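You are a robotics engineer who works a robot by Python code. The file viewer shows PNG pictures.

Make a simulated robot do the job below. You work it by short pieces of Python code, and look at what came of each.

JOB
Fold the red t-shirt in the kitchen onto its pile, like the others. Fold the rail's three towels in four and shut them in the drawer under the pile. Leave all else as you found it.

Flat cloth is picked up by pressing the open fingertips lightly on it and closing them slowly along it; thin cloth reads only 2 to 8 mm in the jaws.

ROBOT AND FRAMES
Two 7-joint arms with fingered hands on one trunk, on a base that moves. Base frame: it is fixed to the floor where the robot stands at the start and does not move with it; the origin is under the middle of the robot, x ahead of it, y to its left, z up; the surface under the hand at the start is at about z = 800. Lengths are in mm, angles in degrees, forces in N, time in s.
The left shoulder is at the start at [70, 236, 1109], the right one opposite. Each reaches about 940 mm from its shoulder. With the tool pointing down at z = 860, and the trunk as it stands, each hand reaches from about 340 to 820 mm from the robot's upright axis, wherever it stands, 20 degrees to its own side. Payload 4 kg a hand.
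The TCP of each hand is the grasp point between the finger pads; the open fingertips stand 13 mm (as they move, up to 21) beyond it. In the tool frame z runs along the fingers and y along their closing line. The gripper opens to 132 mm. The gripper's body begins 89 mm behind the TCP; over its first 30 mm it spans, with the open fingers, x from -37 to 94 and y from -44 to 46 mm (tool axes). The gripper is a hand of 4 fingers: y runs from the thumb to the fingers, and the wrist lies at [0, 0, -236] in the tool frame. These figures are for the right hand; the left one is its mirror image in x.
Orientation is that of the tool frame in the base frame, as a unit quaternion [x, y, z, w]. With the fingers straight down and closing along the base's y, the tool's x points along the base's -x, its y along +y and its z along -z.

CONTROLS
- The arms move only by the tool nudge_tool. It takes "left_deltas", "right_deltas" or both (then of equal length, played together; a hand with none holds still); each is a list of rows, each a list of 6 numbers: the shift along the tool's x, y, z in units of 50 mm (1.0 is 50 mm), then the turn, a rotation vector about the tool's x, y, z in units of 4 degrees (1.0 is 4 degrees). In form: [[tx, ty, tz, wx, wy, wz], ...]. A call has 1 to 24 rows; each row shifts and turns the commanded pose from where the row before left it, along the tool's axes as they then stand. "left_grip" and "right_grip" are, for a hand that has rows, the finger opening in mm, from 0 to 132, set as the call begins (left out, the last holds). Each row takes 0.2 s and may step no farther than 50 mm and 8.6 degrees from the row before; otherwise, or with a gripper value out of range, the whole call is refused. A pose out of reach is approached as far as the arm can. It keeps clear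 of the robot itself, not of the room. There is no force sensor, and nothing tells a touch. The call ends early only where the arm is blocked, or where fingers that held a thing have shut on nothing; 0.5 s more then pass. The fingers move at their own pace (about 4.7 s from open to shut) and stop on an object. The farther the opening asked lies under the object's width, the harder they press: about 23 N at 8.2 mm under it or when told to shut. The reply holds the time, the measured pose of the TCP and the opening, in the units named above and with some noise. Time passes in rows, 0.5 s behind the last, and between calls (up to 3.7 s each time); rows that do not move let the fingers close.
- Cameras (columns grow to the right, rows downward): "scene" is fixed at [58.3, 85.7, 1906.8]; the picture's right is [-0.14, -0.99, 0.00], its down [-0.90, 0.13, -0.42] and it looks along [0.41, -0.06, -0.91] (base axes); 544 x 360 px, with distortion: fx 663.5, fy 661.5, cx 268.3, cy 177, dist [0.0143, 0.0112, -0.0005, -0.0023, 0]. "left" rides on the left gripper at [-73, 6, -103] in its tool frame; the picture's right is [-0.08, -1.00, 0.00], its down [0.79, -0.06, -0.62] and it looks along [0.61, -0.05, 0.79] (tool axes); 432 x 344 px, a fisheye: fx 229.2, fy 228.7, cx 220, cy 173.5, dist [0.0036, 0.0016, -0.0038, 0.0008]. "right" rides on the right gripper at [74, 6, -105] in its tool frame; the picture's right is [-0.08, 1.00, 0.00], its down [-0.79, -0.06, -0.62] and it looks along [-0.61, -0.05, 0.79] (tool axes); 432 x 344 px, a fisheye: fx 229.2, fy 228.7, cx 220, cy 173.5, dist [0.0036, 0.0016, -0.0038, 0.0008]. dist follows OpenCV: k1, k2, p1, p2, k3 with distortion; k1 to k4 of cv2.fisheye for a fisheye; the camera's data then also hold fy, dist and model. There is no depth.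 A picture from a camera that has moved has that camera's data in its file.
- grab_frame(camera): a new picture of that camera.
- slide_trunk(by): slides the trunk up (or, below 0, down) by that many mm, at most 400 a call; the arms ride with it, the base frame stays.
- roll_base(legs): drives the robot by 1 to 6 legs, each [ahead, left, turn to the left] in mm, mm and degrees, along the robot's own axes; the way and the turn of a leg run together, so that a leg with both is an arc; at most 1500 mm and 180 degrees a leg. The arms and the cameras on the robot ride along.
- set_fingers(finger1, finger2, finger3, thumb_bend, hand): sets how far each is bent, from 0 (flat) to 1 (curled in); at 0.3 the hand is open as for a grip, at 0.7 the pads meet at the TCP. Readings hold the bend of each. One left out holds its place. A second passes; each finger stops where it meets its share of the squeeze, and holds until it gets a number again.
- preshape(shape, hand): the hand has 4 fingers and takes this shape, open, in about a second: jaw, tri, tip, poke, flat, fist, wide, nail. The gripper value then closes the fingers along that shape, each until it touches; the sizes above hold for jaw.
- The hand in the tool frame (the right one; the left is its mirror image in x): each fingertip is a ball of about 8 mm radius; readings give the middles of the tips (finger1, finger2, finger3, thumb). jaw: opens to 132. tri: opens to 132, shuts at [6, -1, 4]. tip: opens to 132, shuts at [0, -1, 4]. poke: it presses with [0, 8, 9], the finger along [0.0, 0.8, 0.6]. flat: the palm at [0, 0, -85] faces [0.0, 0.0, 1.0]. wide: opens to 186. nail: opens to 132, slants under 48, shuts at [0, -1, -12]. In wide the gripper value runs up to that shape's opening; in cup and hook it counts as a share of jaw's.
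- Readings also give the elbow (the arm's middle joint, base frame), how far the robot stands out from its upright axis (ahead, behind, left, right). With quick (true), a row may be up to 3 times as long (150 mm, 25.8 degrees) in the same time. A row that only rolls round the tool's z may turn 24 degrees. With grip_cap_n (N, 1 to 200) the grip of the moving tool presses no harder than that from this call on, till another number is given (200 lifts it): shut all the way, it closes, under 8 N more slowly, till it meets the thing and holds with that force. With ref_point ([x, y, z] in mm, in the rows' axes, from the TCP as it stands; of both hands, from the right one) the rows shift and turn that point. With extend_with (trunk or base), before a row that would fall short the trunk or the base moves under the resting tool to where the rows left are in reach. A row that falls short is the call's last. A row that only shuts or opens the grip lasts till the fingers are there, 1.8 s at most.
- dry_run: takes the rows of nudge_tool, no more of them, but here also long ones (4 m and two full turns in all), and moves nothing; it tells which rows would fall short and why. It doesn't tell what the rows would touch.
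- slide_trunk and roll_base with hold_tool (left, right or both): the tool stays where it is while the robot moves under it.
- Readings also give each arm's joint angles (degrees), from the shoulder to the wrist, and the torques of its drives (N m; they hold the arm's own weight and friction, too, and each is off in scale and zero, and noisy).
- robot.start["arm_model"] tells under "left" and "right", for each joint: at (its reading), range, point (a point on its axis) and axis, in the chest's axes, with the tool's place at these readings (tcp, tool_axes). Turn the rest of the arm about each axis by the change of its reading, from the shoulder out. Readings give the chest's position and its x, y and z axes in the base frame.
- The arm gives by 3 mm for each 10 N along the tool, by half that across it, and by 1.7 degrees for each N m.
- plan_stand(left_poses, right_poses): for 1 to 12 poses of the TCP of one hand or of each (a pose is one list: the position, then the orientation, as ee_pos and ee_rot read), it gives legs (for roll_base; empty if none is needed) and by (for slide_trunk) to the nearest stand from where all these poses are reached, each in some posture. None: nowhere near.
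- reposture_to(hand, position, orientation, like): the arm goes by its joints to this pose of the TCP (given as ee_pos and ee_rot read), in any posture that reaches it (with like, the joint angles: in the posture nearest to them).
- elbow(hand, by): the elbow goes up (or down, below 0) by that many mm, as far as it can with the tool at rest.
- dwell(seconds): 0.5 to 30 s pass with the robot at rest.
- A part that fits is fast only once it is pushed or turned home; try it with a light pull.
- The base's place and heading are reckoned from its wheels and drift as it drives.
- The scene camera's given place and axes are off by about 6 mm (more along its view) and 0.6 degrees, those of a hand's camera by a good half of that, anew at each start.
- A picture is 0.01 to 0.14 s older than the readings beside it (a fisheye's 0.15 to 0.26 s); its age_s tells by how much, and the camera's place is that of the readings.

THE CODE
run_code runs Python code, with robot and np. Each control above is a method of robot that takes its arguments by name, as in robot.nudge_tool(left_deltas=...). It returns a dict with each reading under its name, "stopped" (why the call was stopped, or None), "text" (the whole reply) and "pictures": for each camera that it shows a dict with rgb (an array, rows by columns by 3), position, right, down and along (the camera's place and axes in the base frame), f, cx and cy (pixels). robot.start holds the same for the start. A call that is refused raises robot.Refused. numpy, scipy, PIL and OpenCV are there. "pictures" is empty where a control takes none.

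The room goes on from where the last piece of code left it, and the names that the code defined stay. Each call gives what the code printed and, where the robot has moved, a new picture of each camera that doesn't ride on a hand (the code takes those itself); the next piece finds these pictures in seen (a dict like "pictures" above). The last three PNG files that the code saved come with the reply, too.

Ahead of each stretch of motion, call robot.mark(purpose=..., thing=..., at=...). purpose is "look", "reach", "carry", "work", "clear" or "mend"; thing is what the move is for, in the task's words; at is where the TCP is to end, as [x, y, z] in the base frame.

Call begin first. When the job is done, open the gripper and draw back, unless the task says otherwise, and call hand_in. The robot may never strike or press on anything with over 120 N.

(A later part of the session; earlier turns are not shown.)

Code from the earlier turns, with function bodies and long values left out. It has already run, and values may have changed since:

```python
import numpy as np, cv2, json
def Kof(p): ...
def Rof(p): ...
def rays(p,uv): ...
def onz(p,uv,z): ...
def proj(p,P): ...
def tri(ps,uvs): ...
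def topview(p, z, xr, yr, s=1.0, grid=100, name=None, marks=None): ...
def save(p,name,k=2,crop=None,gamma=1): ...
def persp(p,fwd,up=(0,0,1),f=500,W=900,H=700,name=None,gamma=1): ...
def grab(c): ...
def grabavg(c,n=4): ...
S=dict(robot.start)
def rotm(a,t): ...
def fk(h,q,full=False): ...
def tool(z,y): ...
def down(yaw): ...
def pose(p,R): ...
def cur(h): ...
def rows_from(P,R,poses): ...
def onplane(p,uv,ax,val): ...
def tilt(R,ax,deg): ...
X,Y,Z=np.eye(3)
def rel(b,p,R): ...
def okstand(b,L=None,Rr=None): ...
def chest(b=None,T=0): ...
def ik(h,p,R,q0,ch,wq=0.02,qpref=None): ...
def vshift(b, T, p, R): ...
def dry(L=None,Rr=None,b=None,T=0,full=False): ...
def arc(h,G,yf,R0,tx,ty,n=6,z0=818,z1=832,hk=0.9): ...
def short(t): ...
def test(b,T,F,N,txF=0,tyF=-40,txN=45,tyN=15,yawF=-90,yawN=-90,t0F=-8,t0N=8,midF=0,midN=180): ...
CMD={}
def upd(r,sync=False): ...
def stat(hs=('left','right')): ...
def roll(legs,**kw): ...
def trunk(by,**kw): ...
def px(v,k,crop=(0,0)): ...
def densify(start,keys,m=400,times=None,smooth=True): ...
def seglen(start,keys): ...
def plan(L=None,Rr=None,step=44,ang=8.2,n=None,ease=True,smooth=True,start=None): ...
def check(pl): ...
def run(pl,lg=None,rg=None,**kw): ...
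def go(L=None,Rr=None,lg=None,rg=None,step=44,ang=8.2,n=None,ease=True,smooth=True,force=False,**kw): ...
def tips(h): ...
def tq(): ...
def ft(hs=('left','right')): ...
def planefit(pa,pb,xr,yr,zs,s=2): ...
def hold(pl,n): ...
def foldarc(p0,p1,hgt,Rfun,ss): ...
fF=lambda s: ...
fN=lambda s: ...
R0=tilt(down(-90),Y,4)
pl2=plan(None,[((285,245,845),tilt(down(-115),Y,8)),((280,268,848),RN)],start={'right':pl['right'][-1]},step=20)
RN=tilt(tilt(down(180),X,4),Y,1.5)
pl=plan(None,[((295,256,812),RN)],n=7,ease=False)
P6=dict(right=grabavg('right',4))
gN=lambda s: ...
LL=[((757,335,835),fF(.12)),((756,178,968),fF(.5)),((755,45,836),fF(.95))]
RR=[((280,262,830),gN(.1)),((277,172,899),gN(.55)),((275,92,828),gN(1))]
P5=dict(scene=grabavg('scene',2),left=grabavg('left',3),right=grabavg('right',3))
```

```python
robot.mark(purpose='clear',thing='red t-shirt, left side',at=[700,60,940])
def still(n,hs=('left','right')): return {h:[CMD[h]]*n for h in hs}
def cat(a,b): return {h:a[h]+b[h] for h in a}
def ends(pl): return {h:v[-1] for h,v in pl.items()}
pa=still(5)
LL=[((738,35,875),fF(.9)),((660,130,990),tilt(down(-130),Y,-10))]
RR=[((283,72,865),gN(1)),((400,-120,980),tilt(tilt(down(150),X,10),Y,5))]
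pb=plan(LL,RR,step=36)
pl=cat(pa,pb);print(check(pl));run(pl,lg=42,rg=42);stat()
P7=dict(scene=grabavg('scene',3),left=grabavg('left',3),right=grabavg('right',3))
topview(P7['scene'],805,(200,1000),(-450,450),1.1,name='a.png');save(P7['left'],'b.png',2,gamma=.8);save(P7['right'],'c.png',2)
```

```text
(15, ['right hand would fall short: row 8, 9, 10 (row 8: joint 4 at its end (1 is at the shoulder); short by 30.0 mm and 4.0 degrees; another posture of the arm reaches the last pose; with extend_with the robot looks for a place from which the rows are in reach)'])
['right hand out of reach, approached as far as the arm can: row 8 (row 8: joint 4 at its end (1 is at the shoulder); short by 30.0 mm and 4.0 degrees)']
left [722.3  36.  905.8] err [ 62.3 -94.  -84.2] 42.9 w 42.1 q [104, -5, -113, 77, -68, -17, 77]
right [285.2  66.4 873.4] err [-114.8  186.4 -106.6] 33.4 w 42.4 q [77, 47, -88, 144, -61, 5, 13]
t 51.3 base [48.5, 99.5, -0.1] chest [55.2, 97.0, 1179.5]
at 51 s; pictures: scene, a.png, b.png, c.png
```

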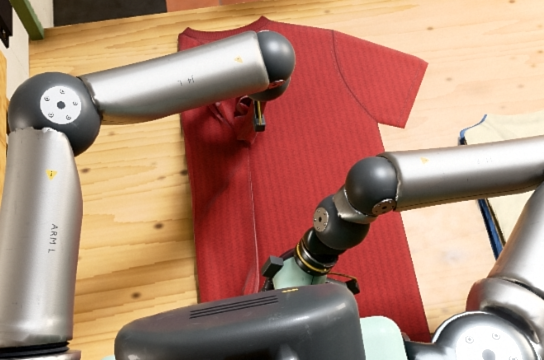

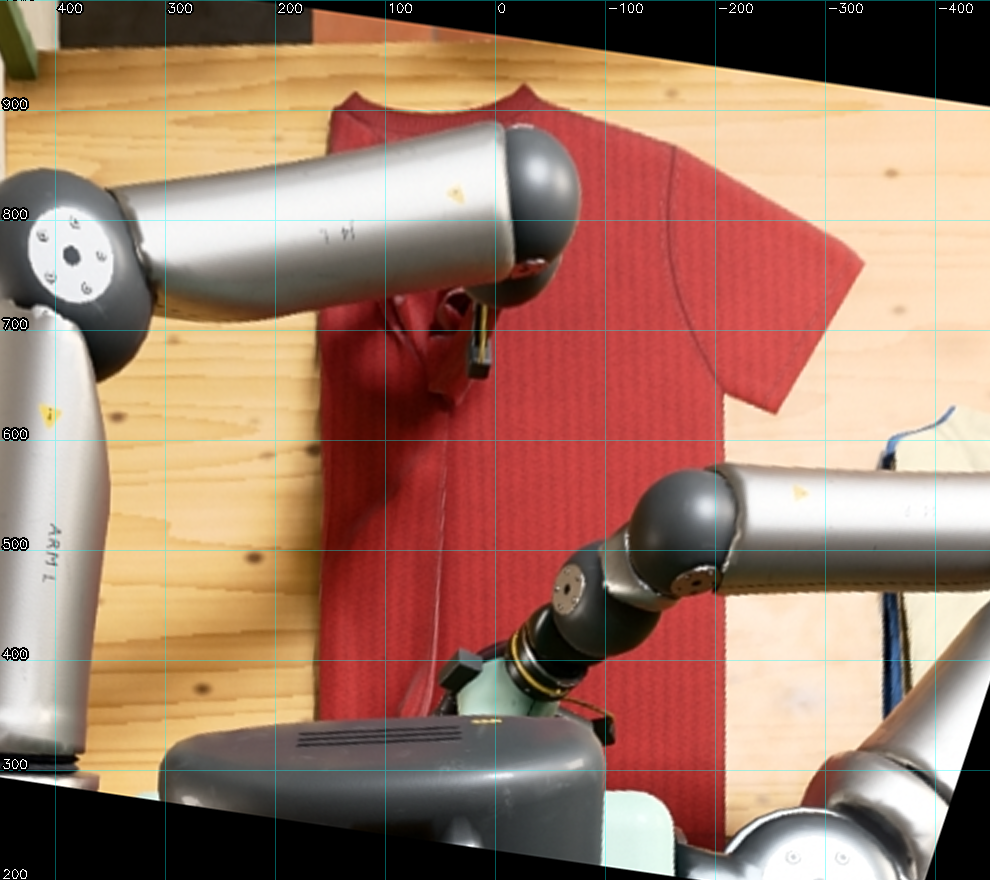

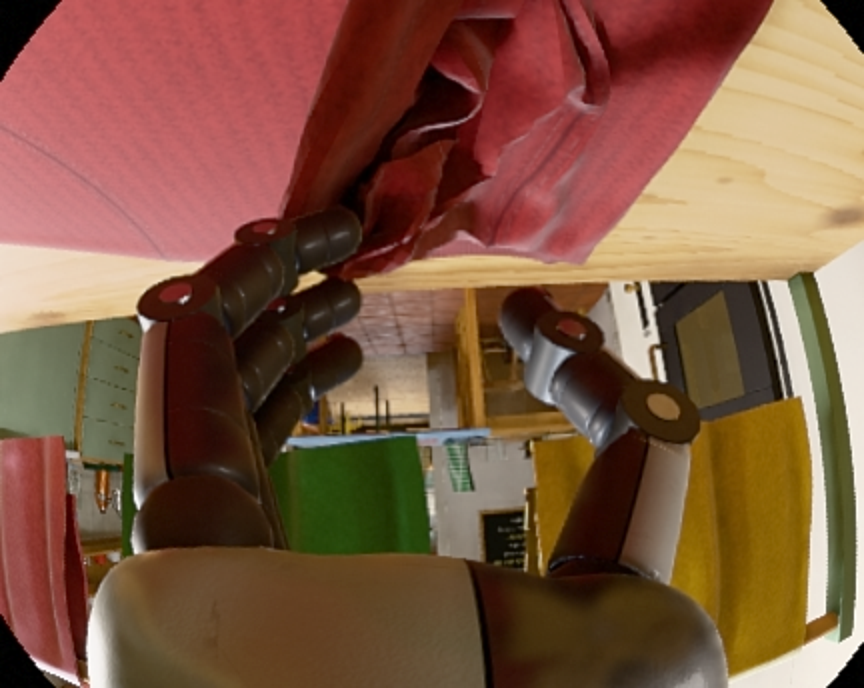

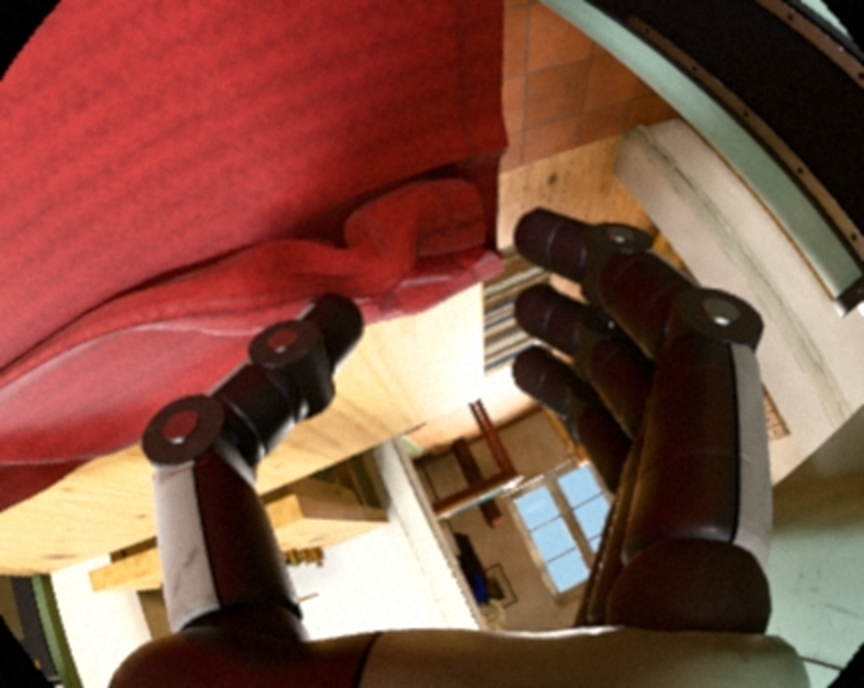

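```python
def sync(hs=('left','right')):
    for h in hs: CMD[h]=cur(h)
def run(pl,lg=None,rg=None,chk=True,**kw):
    if chk:
        N,t=check(pl)
        if t!=['every row is in reach']: print('NOT RUN',N,t); raise RuntimeError('dry run fails')
    N=len(next(iter(pl.values()))); k=int(np.ceil(N/24)); b=np.linspace(0,N,k+1).round().astype(int)
    for i in range(k):
        a={h+'_deltas':rows_from(*CMD[h],v[b[i]:b[i+1]]) for h,v in pl.items()}
        if i==0:
            if lg is not None:a['left_grip']=lg
            if rg is not None:a['right_grip']=rg
        r=robot.nudge_tool(**a,**kw)
        for h,v in pl.items(): CMD[h]=v[b[i+1]-1]
        upd(r)
        bad=[l for l in r['text'].split('\n') if 'short' in l or 'out of reach' in l]
        if r.get('stopped') or bad:
            print(bad,r.get('stopped')); sync(); raise RuntimeError('stopped')
    return True
def go(L=None,Rr=None,lg=None,rg=None,step=44,ang=8.2,n=None,ease=True,smooth=True,**kw):
    return run(plan(L,Rr,step,ang,n,ease,smooth),lg,rg,**kw)
sync()
LL=[((680,80,950),tilt(down(-100),Y,-20)),((520,300,960),down(-160))]
RR=[((370,30,885),tilt(tilt(down(180),X,15),Y,20)),((520,-170,950),down(150))]
go(LL,RR,step=40);stat()
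P7=dict(scene=grabavg('scene',3),left=grabavg('left',3),right=grabavg('right',3))
topview(P7['scene'],805,(200,1000),(-450,450),1.1,name='a.png');save(P7['left'],'b.png',2,gamma=.8);save(P7['right'],'c.png',2)
```

```text
left [518.7 299.7 959.1] err [-1.3 -0.3 -0.9] 0.4 w 42.1 q [128, 40, -121, 119, -71, 22, 5]
right [ 519.8 -169.9  949.8] err [-0.2  0.1 -0.2] 0.3 w 42.4 q [128, 49, -123, 118, -76, 19, 5]
t 54.9 base [48.5, 99.5, -0.1] chest [55.0, 97.7, 1177.5]
at 55 s; pictures: scene, a.png, b.png, c.png
```

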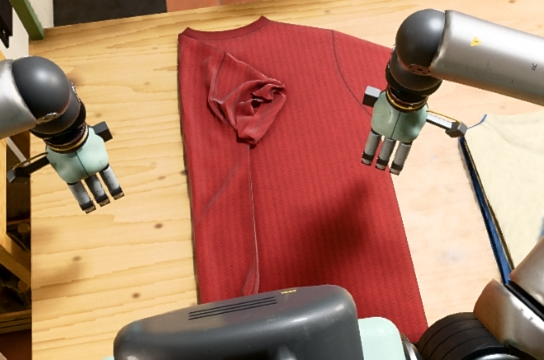

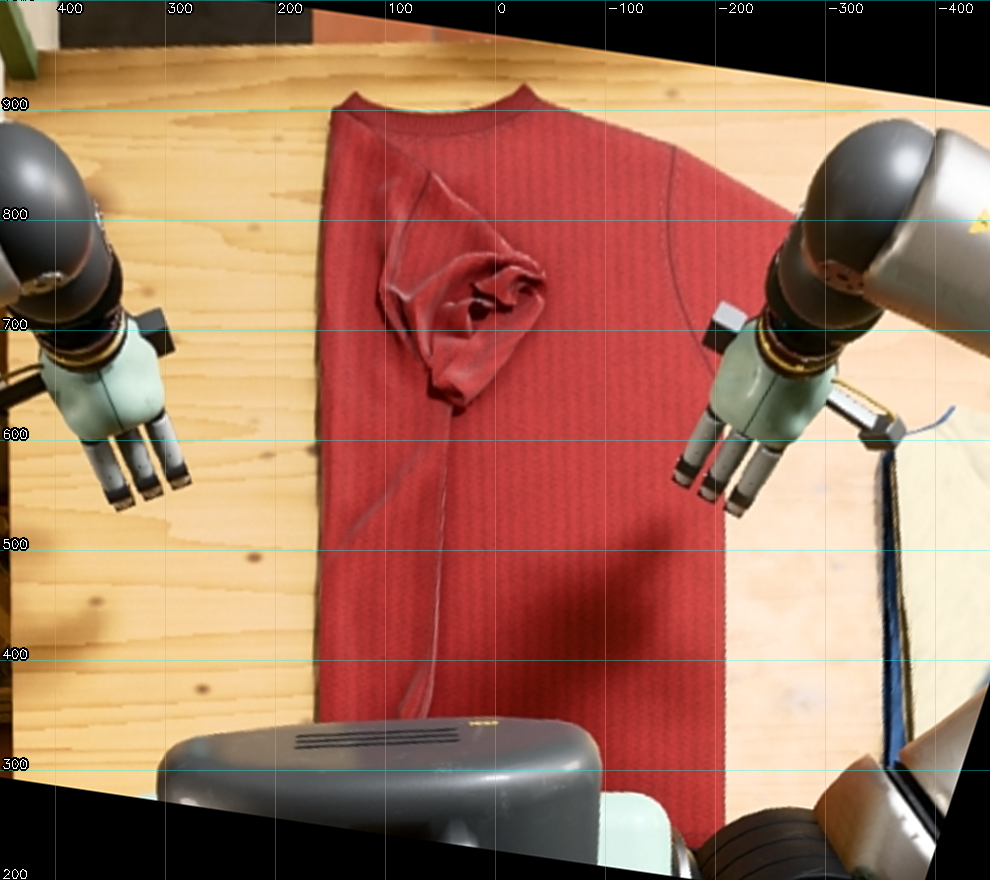

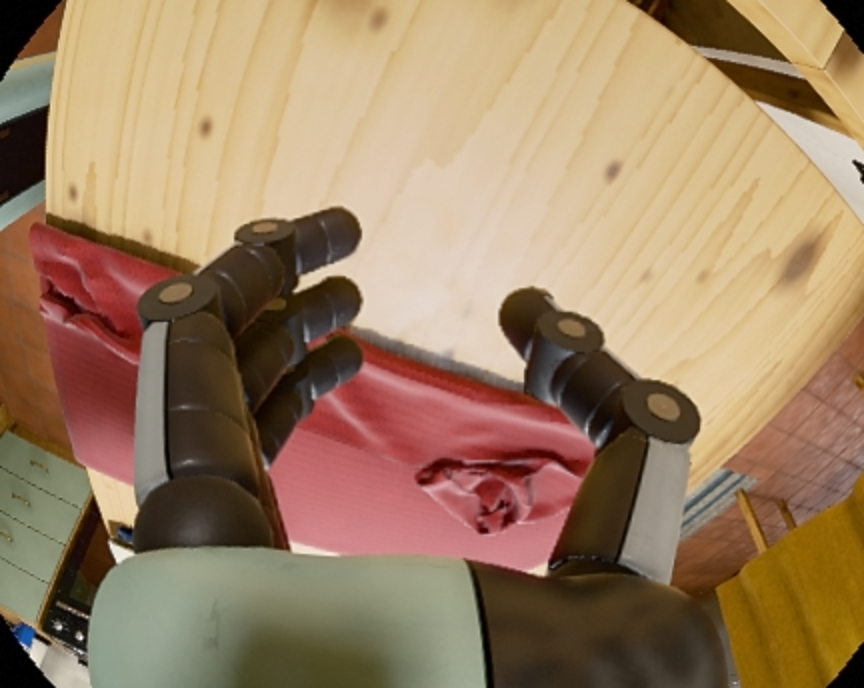

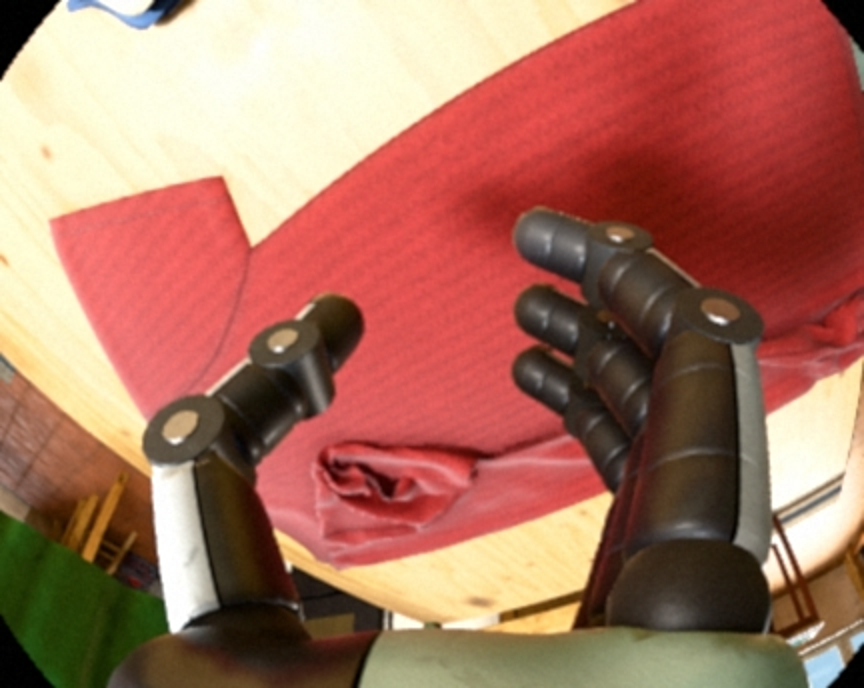

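```python
P7=dict(scene=grabavg('scene',8),left=grabavg('left',6),right=grabavg('right',8))
topview(P7['scene'],815,(590,940),(-120,200),3,name='a.png',grid=50)
save(P7['right'],'b.png',8,(140,205,260,295),.9)
save(P7['left'],'c.png',8,(195,210,305,280),.8)
```

```text
at 55 s; pictures: a.png, b.png, c.png
```

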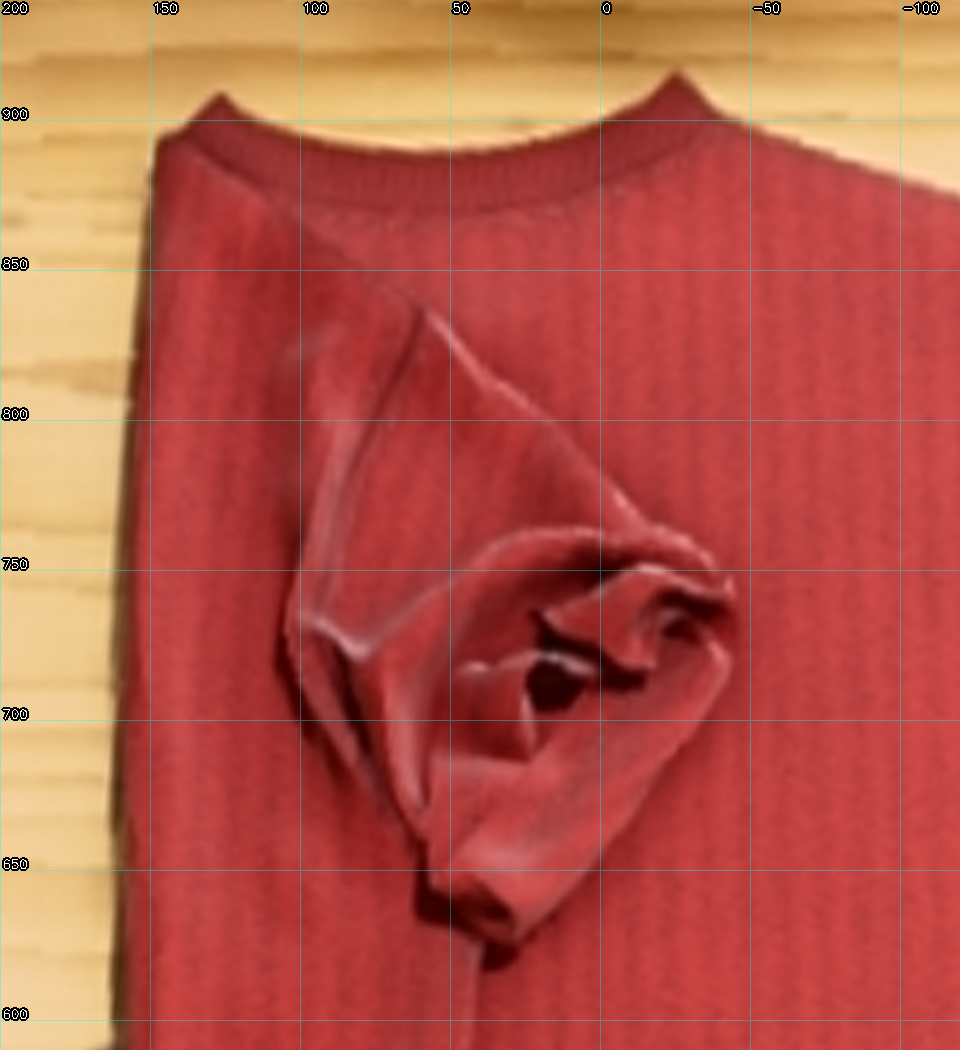

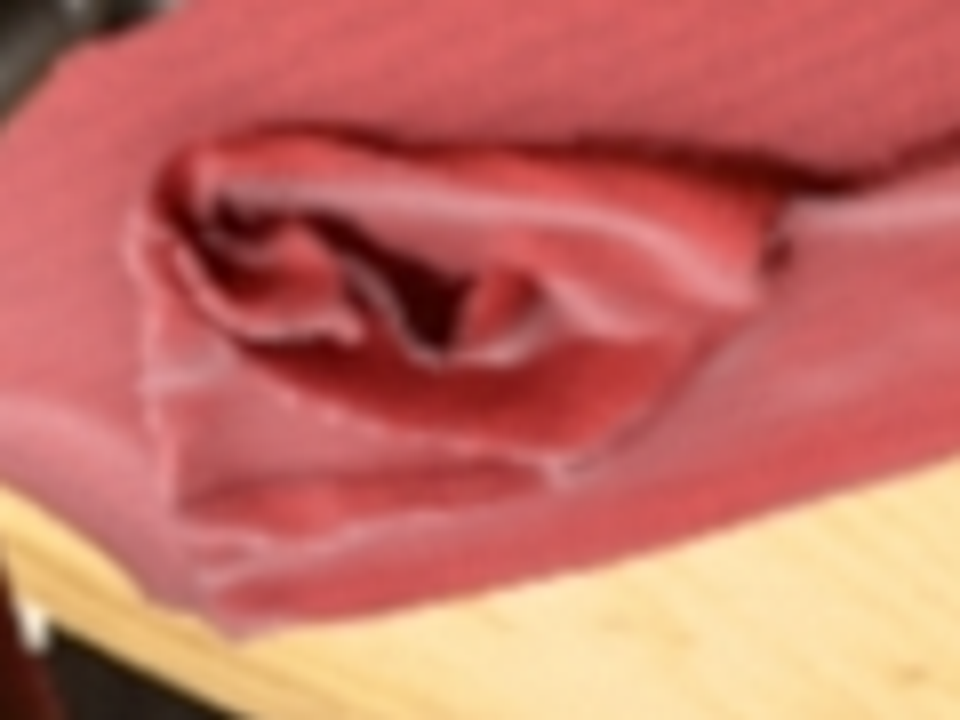

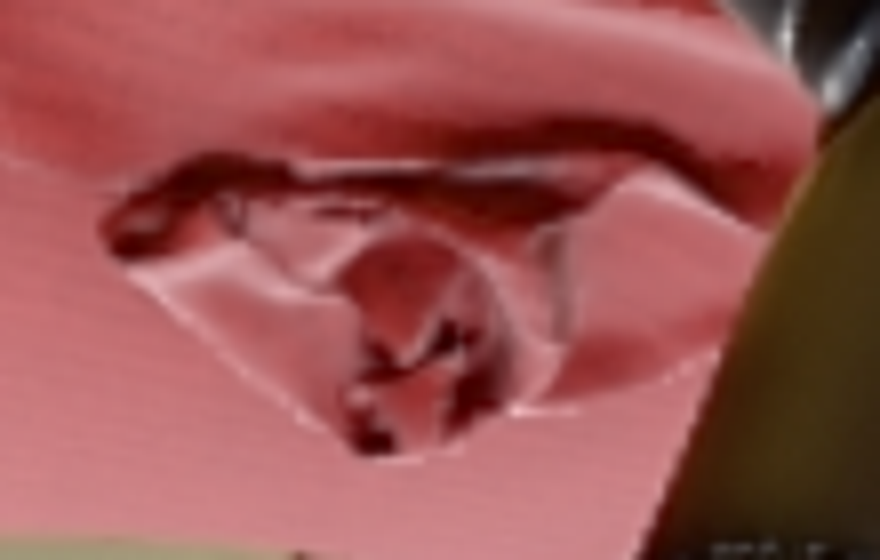

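```python
def sp(x,y,z=815,p=None): return proj(p or P7['scene'],(x,y,z))[0]
cr=lambda v:px(v,8,(140,205));cl=lambda v:px(v,8,(195,210))
print('tip',tri([P7['scene'],P7['right']],[sp(736,20),cr((358,332))]))
print('peak',tri([P7['scene'],P7['right']],[sp(720,78),cr((565,468))]))
print('rim',tri([P7['scene'],P7['right']],[sp(720,20),cr((440,358))]))
print('collar',tri([P7['scene'],P7['right']],[sp(890,146),cr((232,638))]))
print('armpit',tri([P7['scene'],P7['right']],[sp(625,38),cr((790,200))]))
print('slv tip R',onz(P7['right'],[px(v,2) for v in [(51,220),(222,177),(251,248)]],805).round())
def testR(b,T,F,N,yf=-100,yawF=90):
    RF=down(yawF)
    gN=lambda s:tilt(tilt(down(180),X,-4-26*s),Y,2+20*s)
    fF=lambda s:tilt(tilt(RF,X,-8*s),Y,-45*s)
    rF=yf-F[1];rN=yf-N[1]
    Rr=[((*F,880),RF),((*F,812),RF),((F[0],yf,803+rF-15),fF(.5)),((F[0],yf+rF-40,836),fF(1))]
    L=[((N[0]+60,N[1]+100,880),gN(0)),((*N,812),gN(0)),((N[0],yf,803+rN-8),gN(.5)),((N[0],yf+rN-20,828),gN(1))]
    return short(dry(L,Rr,b,T,full=True))
for b in [(50,-35,0),(65,-35,0),(80,-35,0),(65,-20,0),(65,-50,0)]:
    print(b,testR(b,70,(770,-283),(280,-195)),testR(b,70,(788,-275),(290,-195),yawF=58))
```

```text
tip (array([730.2,  20.8, 822.3]), [1.1, 1.1])
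peak (array([709.8,  77.6, 835.3]), [1.9, 1.9])
rim (array([705.2,  21.7, 837.4]), [1.1, 1.1])
collar (array([892. , 145.2, 814.9]), [1.8, 1.8])
armpit (array([624.4,  38. , 817.1]), [0.5, 0.5])
slv tip R [[ 755. -331.  805.]
 [ 621. -249.  805.]
 [ 641. -203.  805.]]
(50, -35, 0) ['every row is in reach'] ['r:1,2 joint 3 at its end (1 is at the  8.0/2.0']
(65, -35, 0) ['every row is in reach'] ['every row is in reach']
(80, -35, 0) ['every row is in reach'] ['every row is in reach']
(65, -20, 0) ['every row is in reach'] ['l:2 the arm would meet the other arm 8.0/0.0']
(65, -50, 0) ['every row is in reach'] ['every row is in reach']
at 55 s; pictures: scene
```

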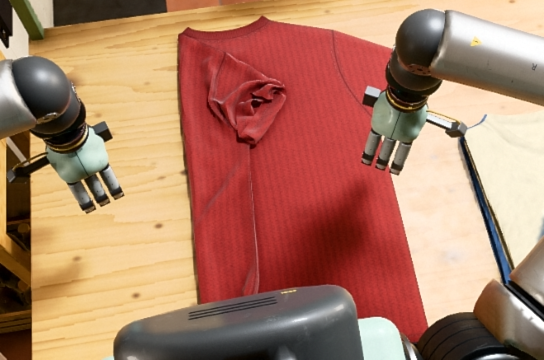

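```python
def rollto(x,y,hd=0,**kw):
    bx,by,bh=S['robot x, y, heading']; d=rotm(Z,np.radians(-bh))@np.array([x-bx,y-by,0])
    return roll([[float(d[0]),float(d[1]),float(hd-bh)]],**kw)
robot.mark(purpose='reach',thing='red t-shirt, right sleeve and hem',at=[788,-275,815])
rollto(70,-40,0);stat()
robot.mark(purpose='mend',thing='red t-shirt, stroke the left sleeve flat',at=[650,-60,821])
Rp=down(229)
LL=[((735,60,880),Rp),((748,48,856),Rp)]
RR=[((700,-290,900),down(90)),((786,-272,862),down(58))]
go(LL,RR,lg=12,rg=36,step=40);stat()
P8=dict(scene=grabavg('scene',3),left=grabavg('left',3),right=grabavg('right',4))
save(P8['left'],'b.png',2,gamma=.8)
topview(P8['right'],805,(600,940),(-400,-100),3,name='a.png',grid=50,marks=tips('right'))
```

```text
left [540.  159.  959.5] err [0. 0. 0.] 0.0 w 42.1 q [128, 40, -121, 119, -71, 22, 5]
right [ 541.  -311.   949.5] err [0. 0. 0.] 0.0 w 42.4 q [128, 49, -123, 118, -76, 19, 5]
t 56.9 base [73.7, -43.9, 0.0] chest [76.7, -42.7, 1177.4]
left [748.8  47.5 856.1] err [ 0.8 -0.5  0.1] 0.3 w 12.2 q [103, 2, -126, 52, -68, 31, 12]
right [ 785.7 -273.   863.3] err [-0.3 -1.   1.3] 0.3 w 35.1 q [99, 8, -127, 35, -75, 34, 61]
t 60.8 base [73.7, -43.8, 0.0] chest [78.7, -42.8, 1177.1]
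at 61 s; pictures: scene, b.png, a.png
```

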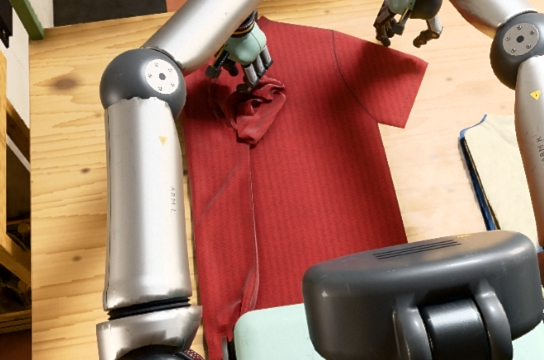

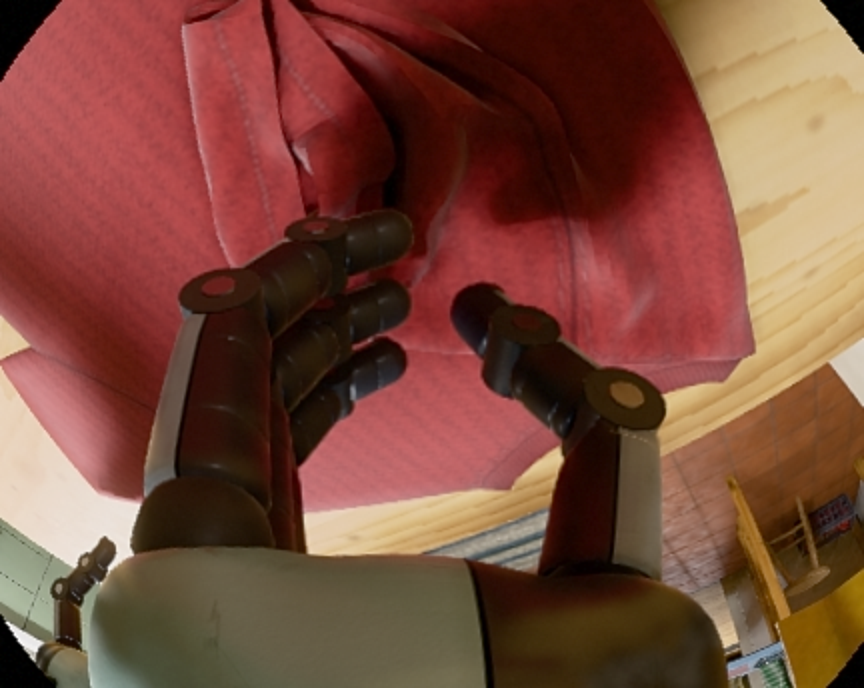

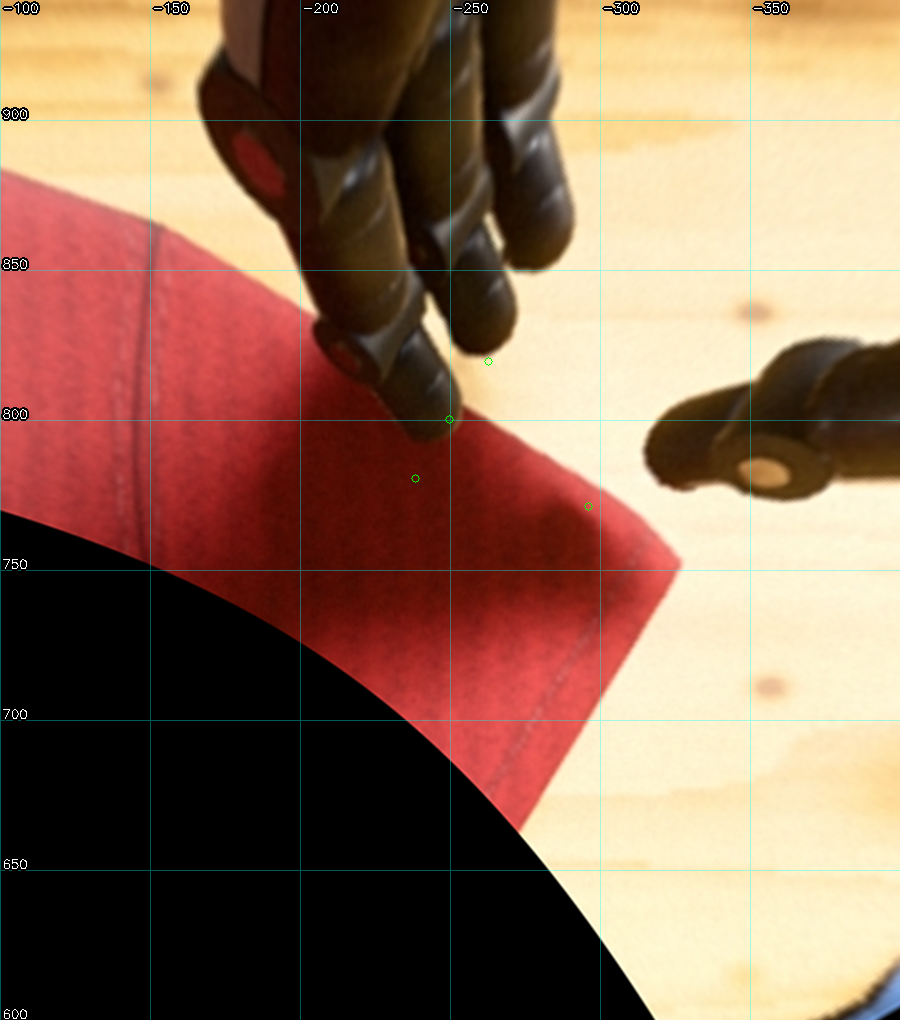

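```python
go([((750,52,822),Rp),((650,-62,822),Rp),((615,-85,870),Rp)],None,step=18,smooth=False);stat(('left',))
P8=dict(scene=grabavg('scene',3),left=grabavg('left',3))
save(P8['left'],'b.png',2,gamma=.8)
topview(P8['scene'],812,(560,940),(-200,200),2.5,name='a.png',grid=50)
```

```text
left [615.5 -85.1 870.2] err [ 0.5 -0.1  0.2] 0.3 w 12.2 q [105, 0, -111, 79, -72, 18, 39]
t 64.1 base [73.7, -43.8, 0.0] chest [78.2, -43.1, 1177.6]
at 64 s; pictures: scene, b.png, a.png
```

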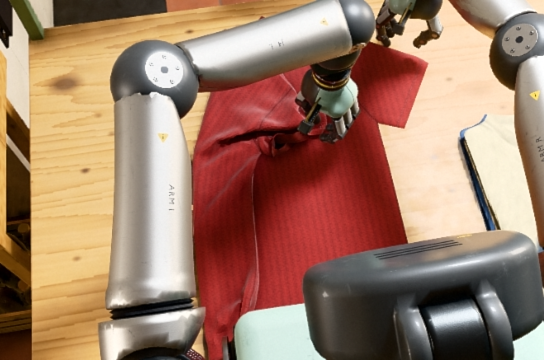

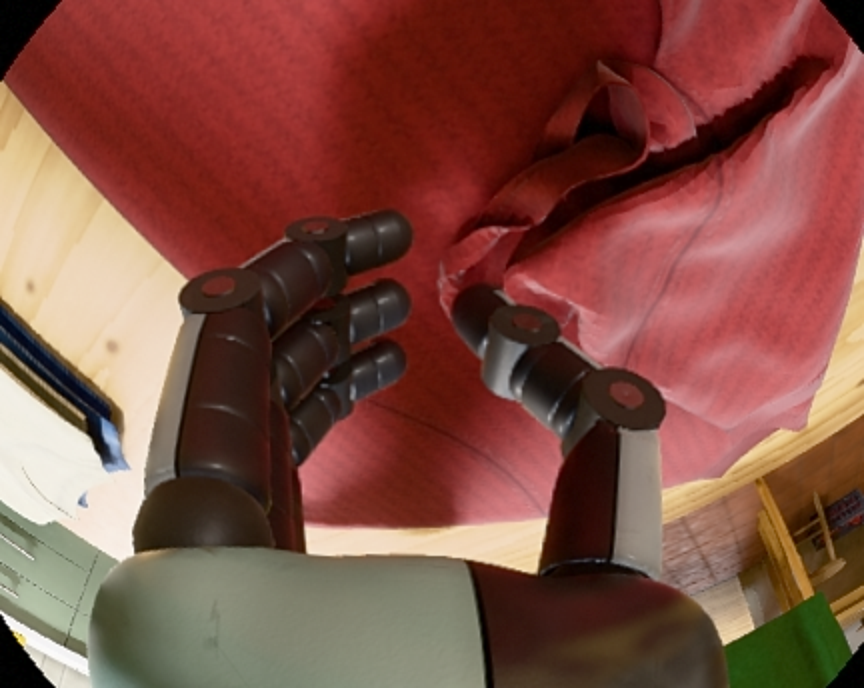

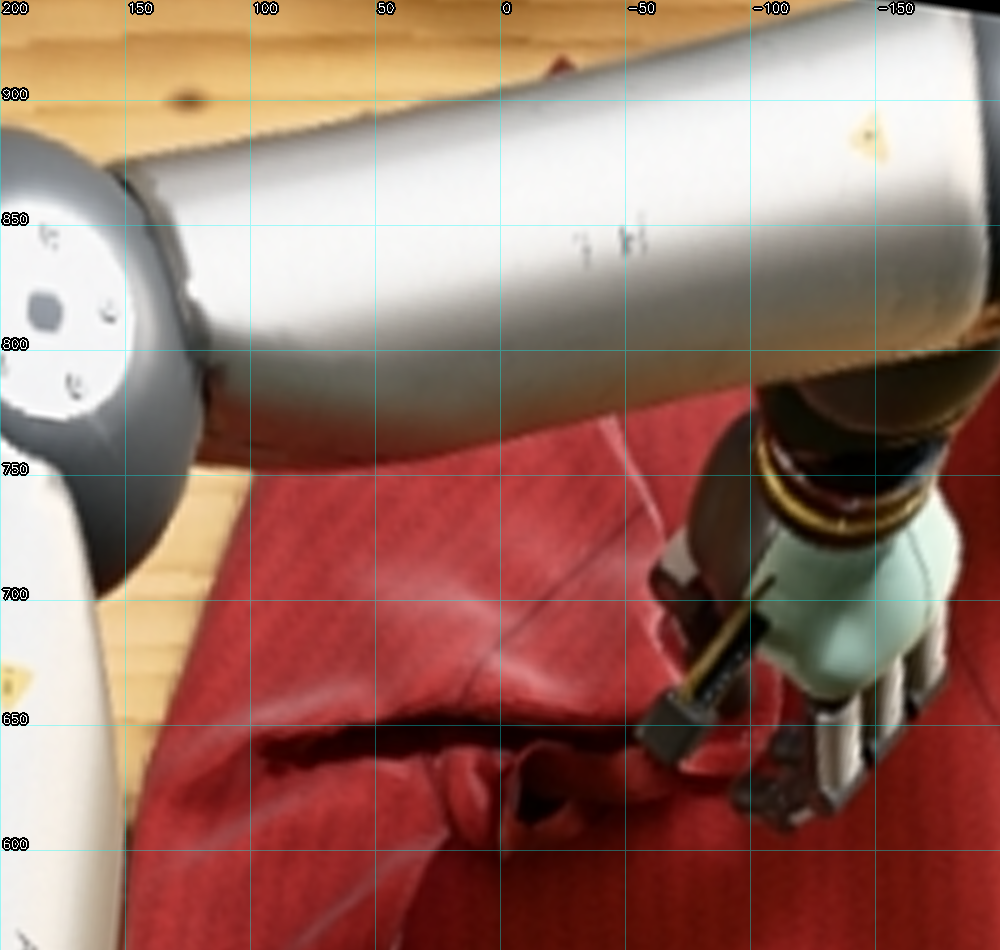

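```python
robot.mark(purpose='look',thing='red t-shirt, dragged left sleeve',at=[560,20,950])
go([((545,10,945),down(262))],None,lg=36);stat(('left',))
P9=dict(scene=grabavg('scene',5),left=grabavg('left',5),right=grabavg('right',4))
save(P9['left'],'b.png',2.5,gamma=.8)
topview(P9['scene'],812,(500,960),(-250,250),2,name='a.png',grid=50)
topview(P9['left'],812,(500,960),(-250,250),2,name='c.png',grid=50)
```

```text
left [545.3  10.7 944.8] err [ 0.3  0.7 -0.2] 0.4 w 35.9 q [119, 18, -111, 110, -70, 22, 82]
t 66.0 base [73.7, -43.8, 0.0] chest [77.9, -42.4, 1177.0]
at 66 s; pictures: scene, b.png, a.png, c.png
```

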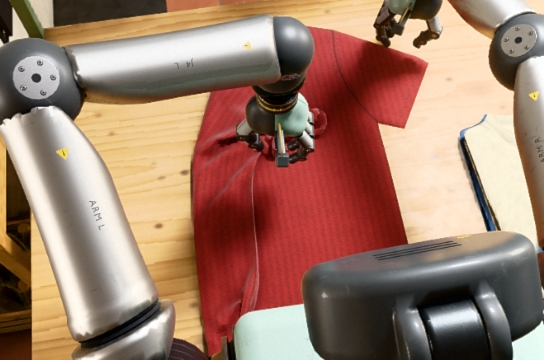

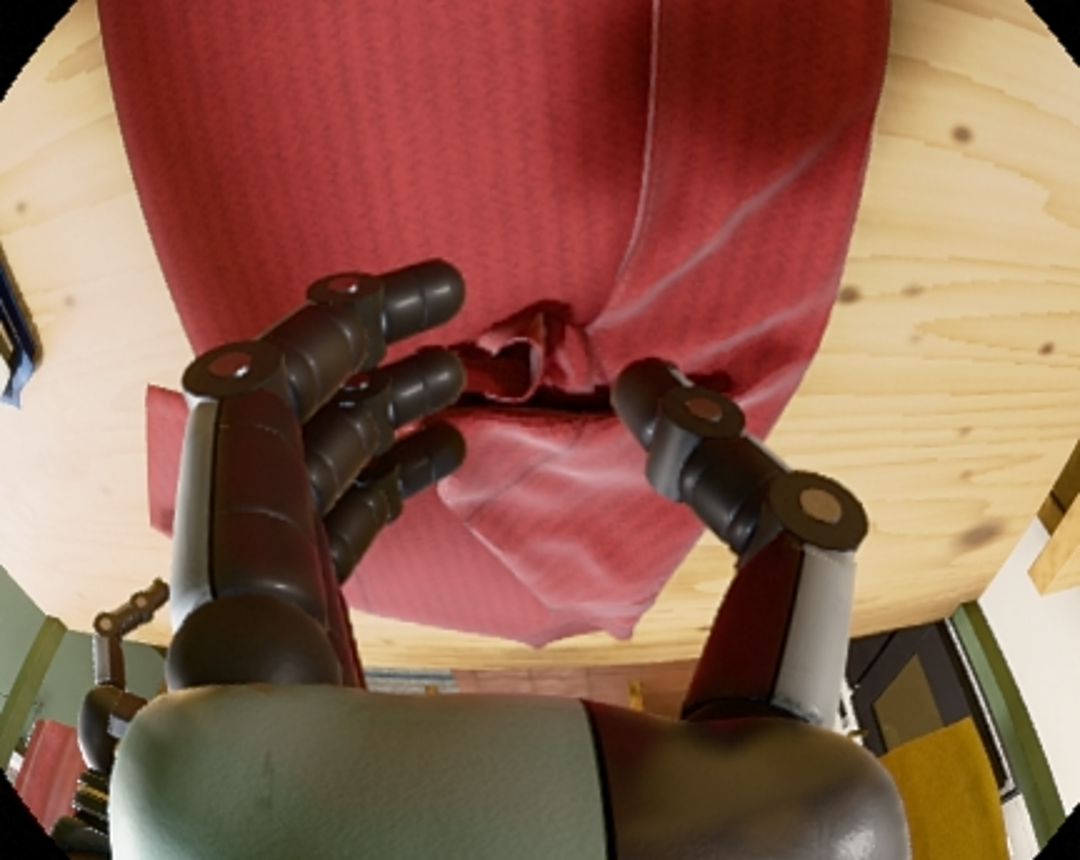

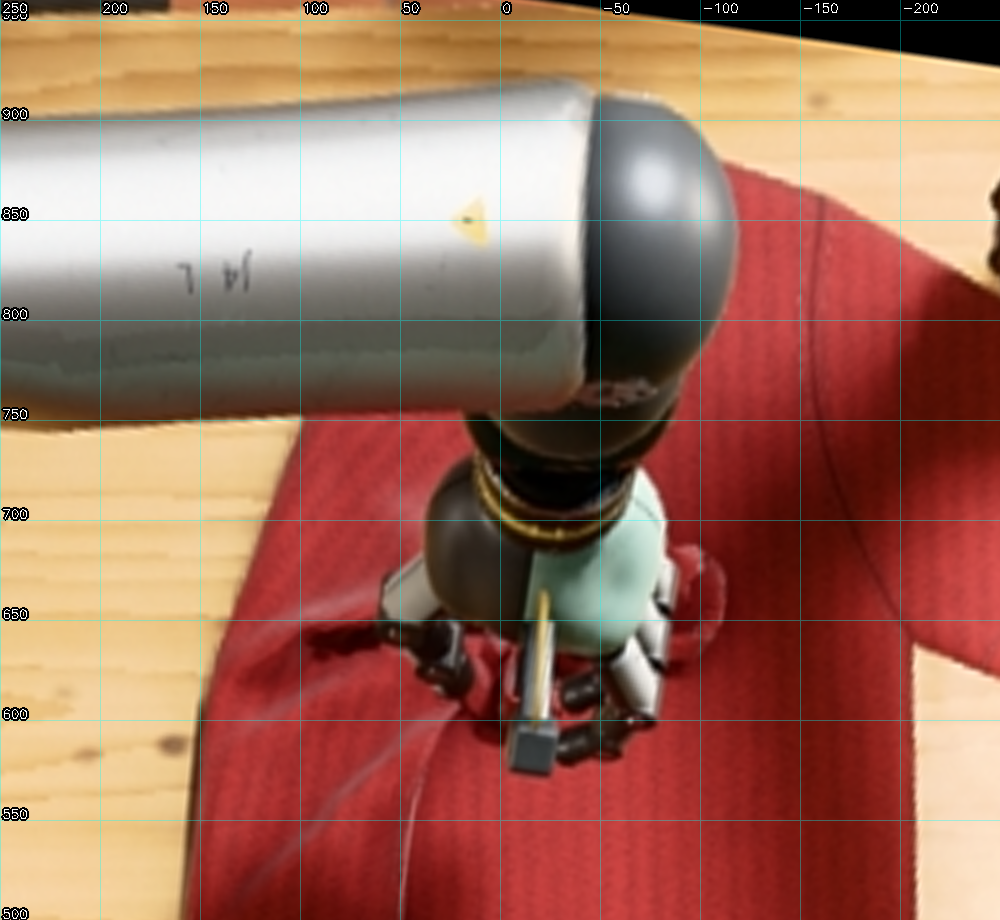

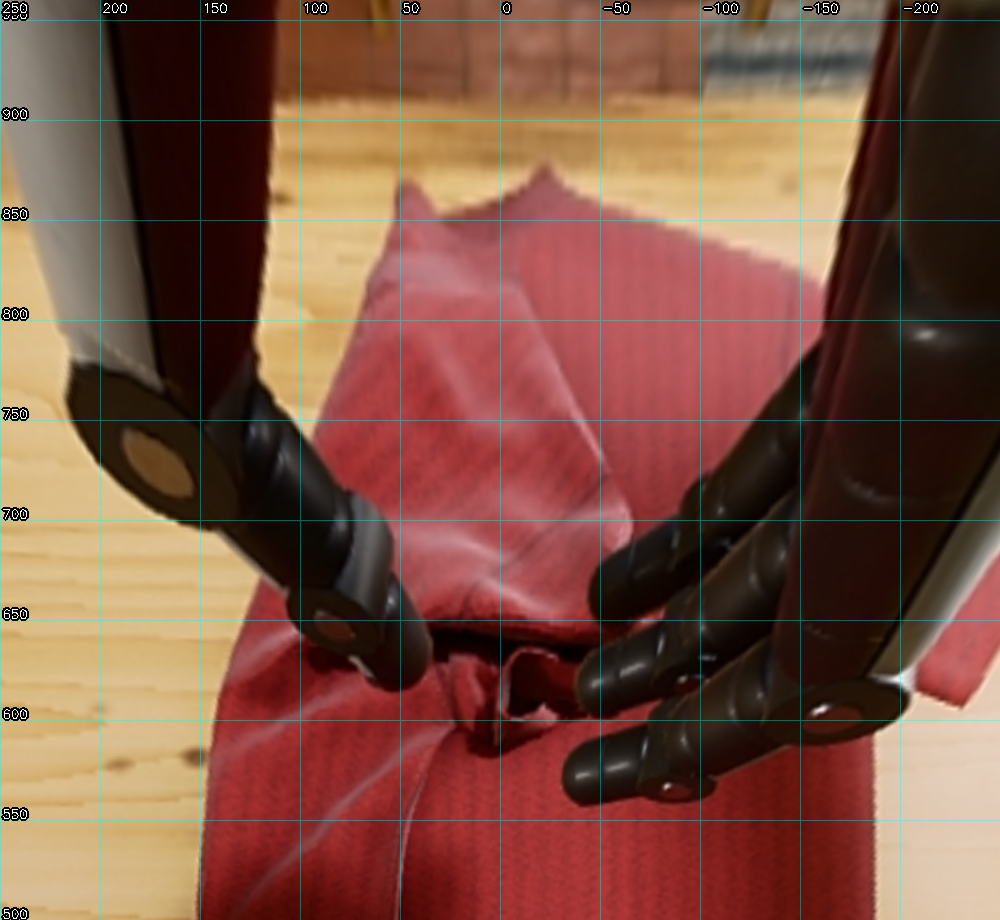

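```python
robot.mark(purpose='mend',thing='red t-shirt, draw the left shoulder fold back out',at=[850,0,818])
rollto(172,10,0,hold_tool='right');stat()
go([((815,-5,880),down(250))],None);stat(('left',))
P10=dict(scene=grabavg('scene',3),left=grabavg('left',5),right=grabavg('right',4))
save(P10['left'],'b.png',2.5,gamma=.8)
topview(P10['left'],808,(660,960),(-150,200),3,name='c.png',grid=50,marks=tips('left'))
```

```text
left [642.5  63.1 944.7] err [0. 0. 0.] 0.0 w 35.9 q [119, 18, -111, 110, -70, 22, 82]
right [ 782.3 -274.4  862. ] err [0. 0. 0.] 0.0 w 35.1 q [105, 36, -116, 79, -75, 15, 74]
t 69.0 base [167.2, 10.9, -0.4] chest [174.9, 10.3, 1176.4]
left [815.6  -4.6 879.9] err [ 0.6  0.4 -0.1] 0.2 w 35.9 q [107, -10, -129, 52, -65, 38, 45]
t 70.7 base [167.1, 10.9, -0.4] chest [175.4, 10.1, 1176.5]
at 71 s; pictures: scene, b.png, c.png
```

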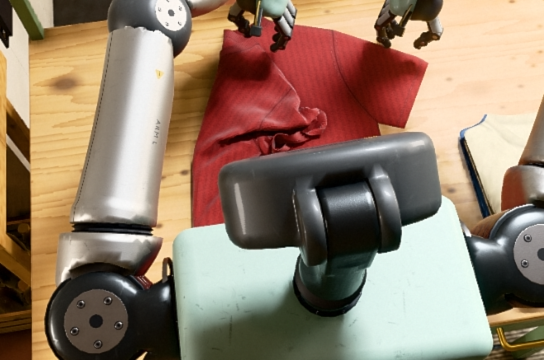

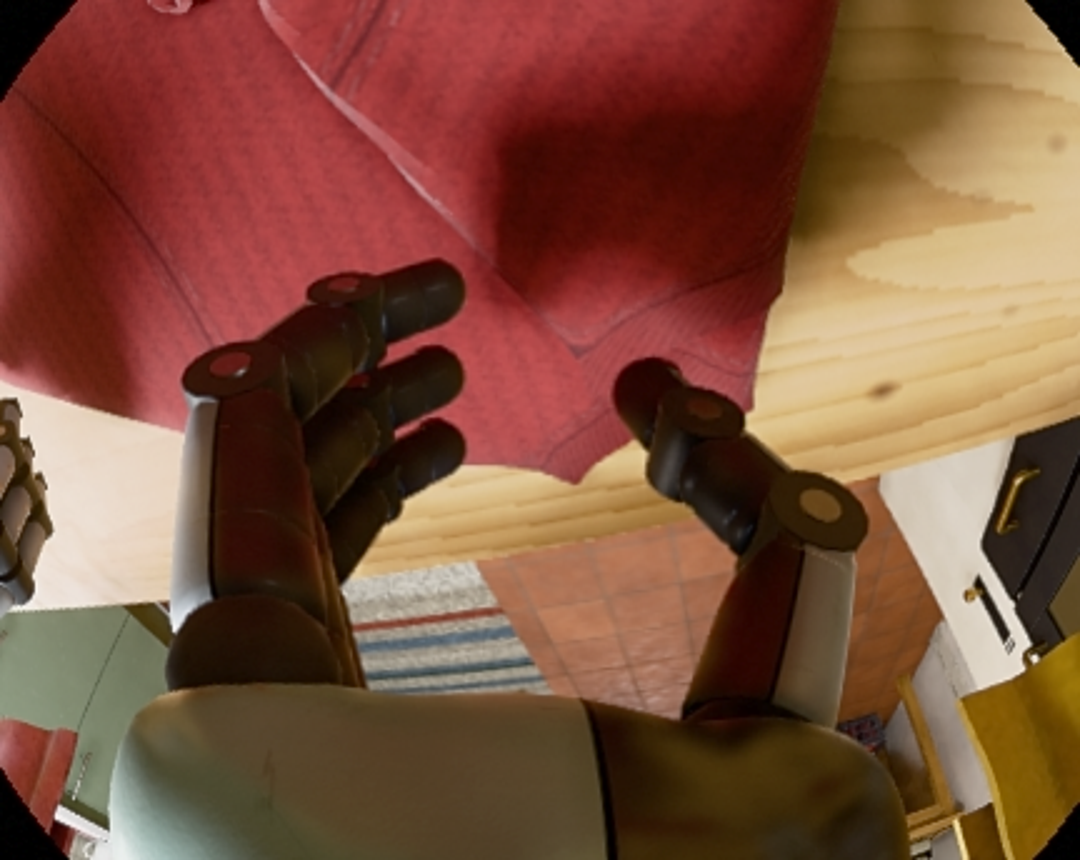

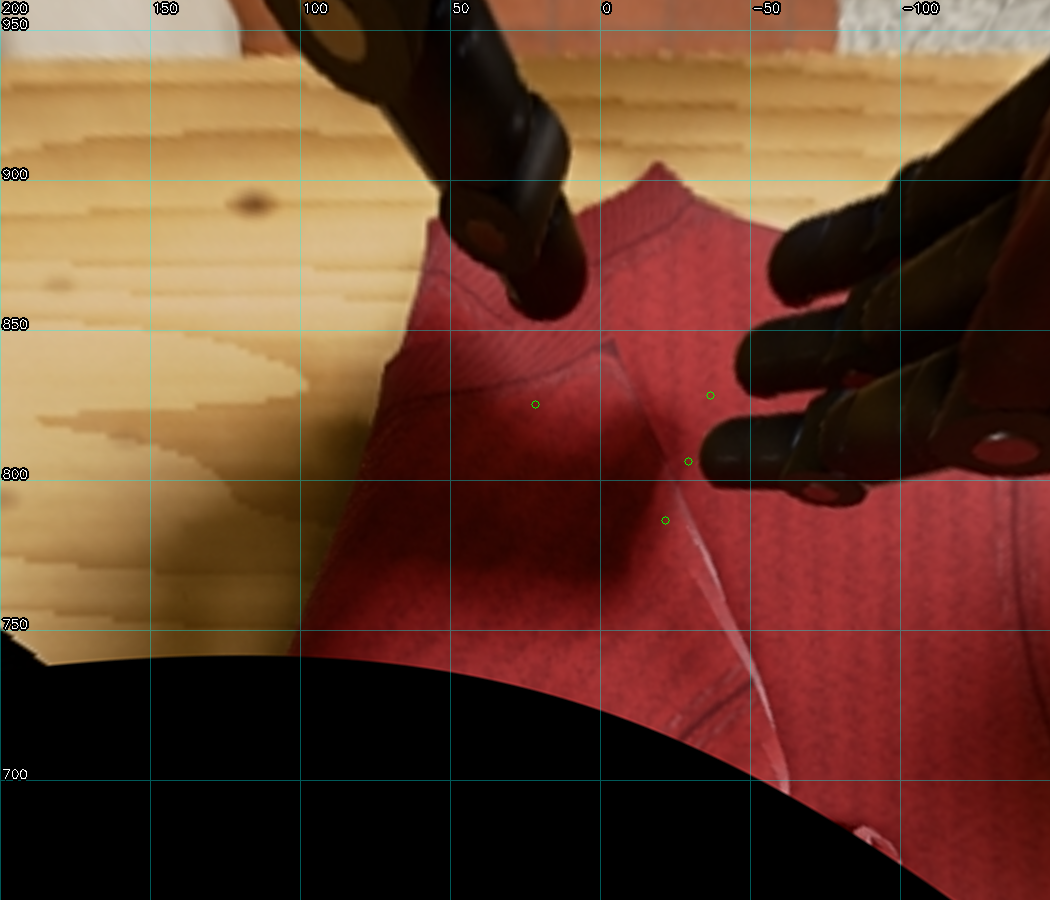

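```python
r=upd(robot.preshape(shape='tip',hand='left'));print(S['left_fingertips'],S['left_bend'],S['left_width'])
Re=down(203)
pl=plan([((799,-16,850),Re),((799,-16,826),Re)],None,n=17)
run(pl,lg=32);stat(('left',));print(S['left_fingertips'],S['left_bend'])
P11=dict(left=grabavg('left',5))
save(P11['left'],'b.png',2.5,gamma=.7)
topview(P11['left'],803,(700,900),(-100,120),4,name='c.png',grid=20,marks=tips('left'))
```

```text
[[-22.3, 95.2, -5.6], [-0.4, 72.4, 5.1], [23.2, 97.4, -8.5], [-0.2, -71.2, 5.4]] [0.1, 0.31, 0.05, 0.32] 130.0
left [799.2 -16.1 825.2] err [ 0.2 -0.1 -0.8] 0.2 w 32.5 q [102, -10, -128, 54, -62, 31, 1]
t 75.5 base [167.1, 10.9, -0.4] chest [175.4, 10.2, 1176.7]
[[-23.1, 101.6, -11.5], [0.7, 23.3, 4.8], [23.0, 101.7, -12.0], [-0.3, -24.9, 2.9]] [0.01, 0.6, 0.01, 0.6]
at 76 s; pictures: scene, b.png, c.png
```

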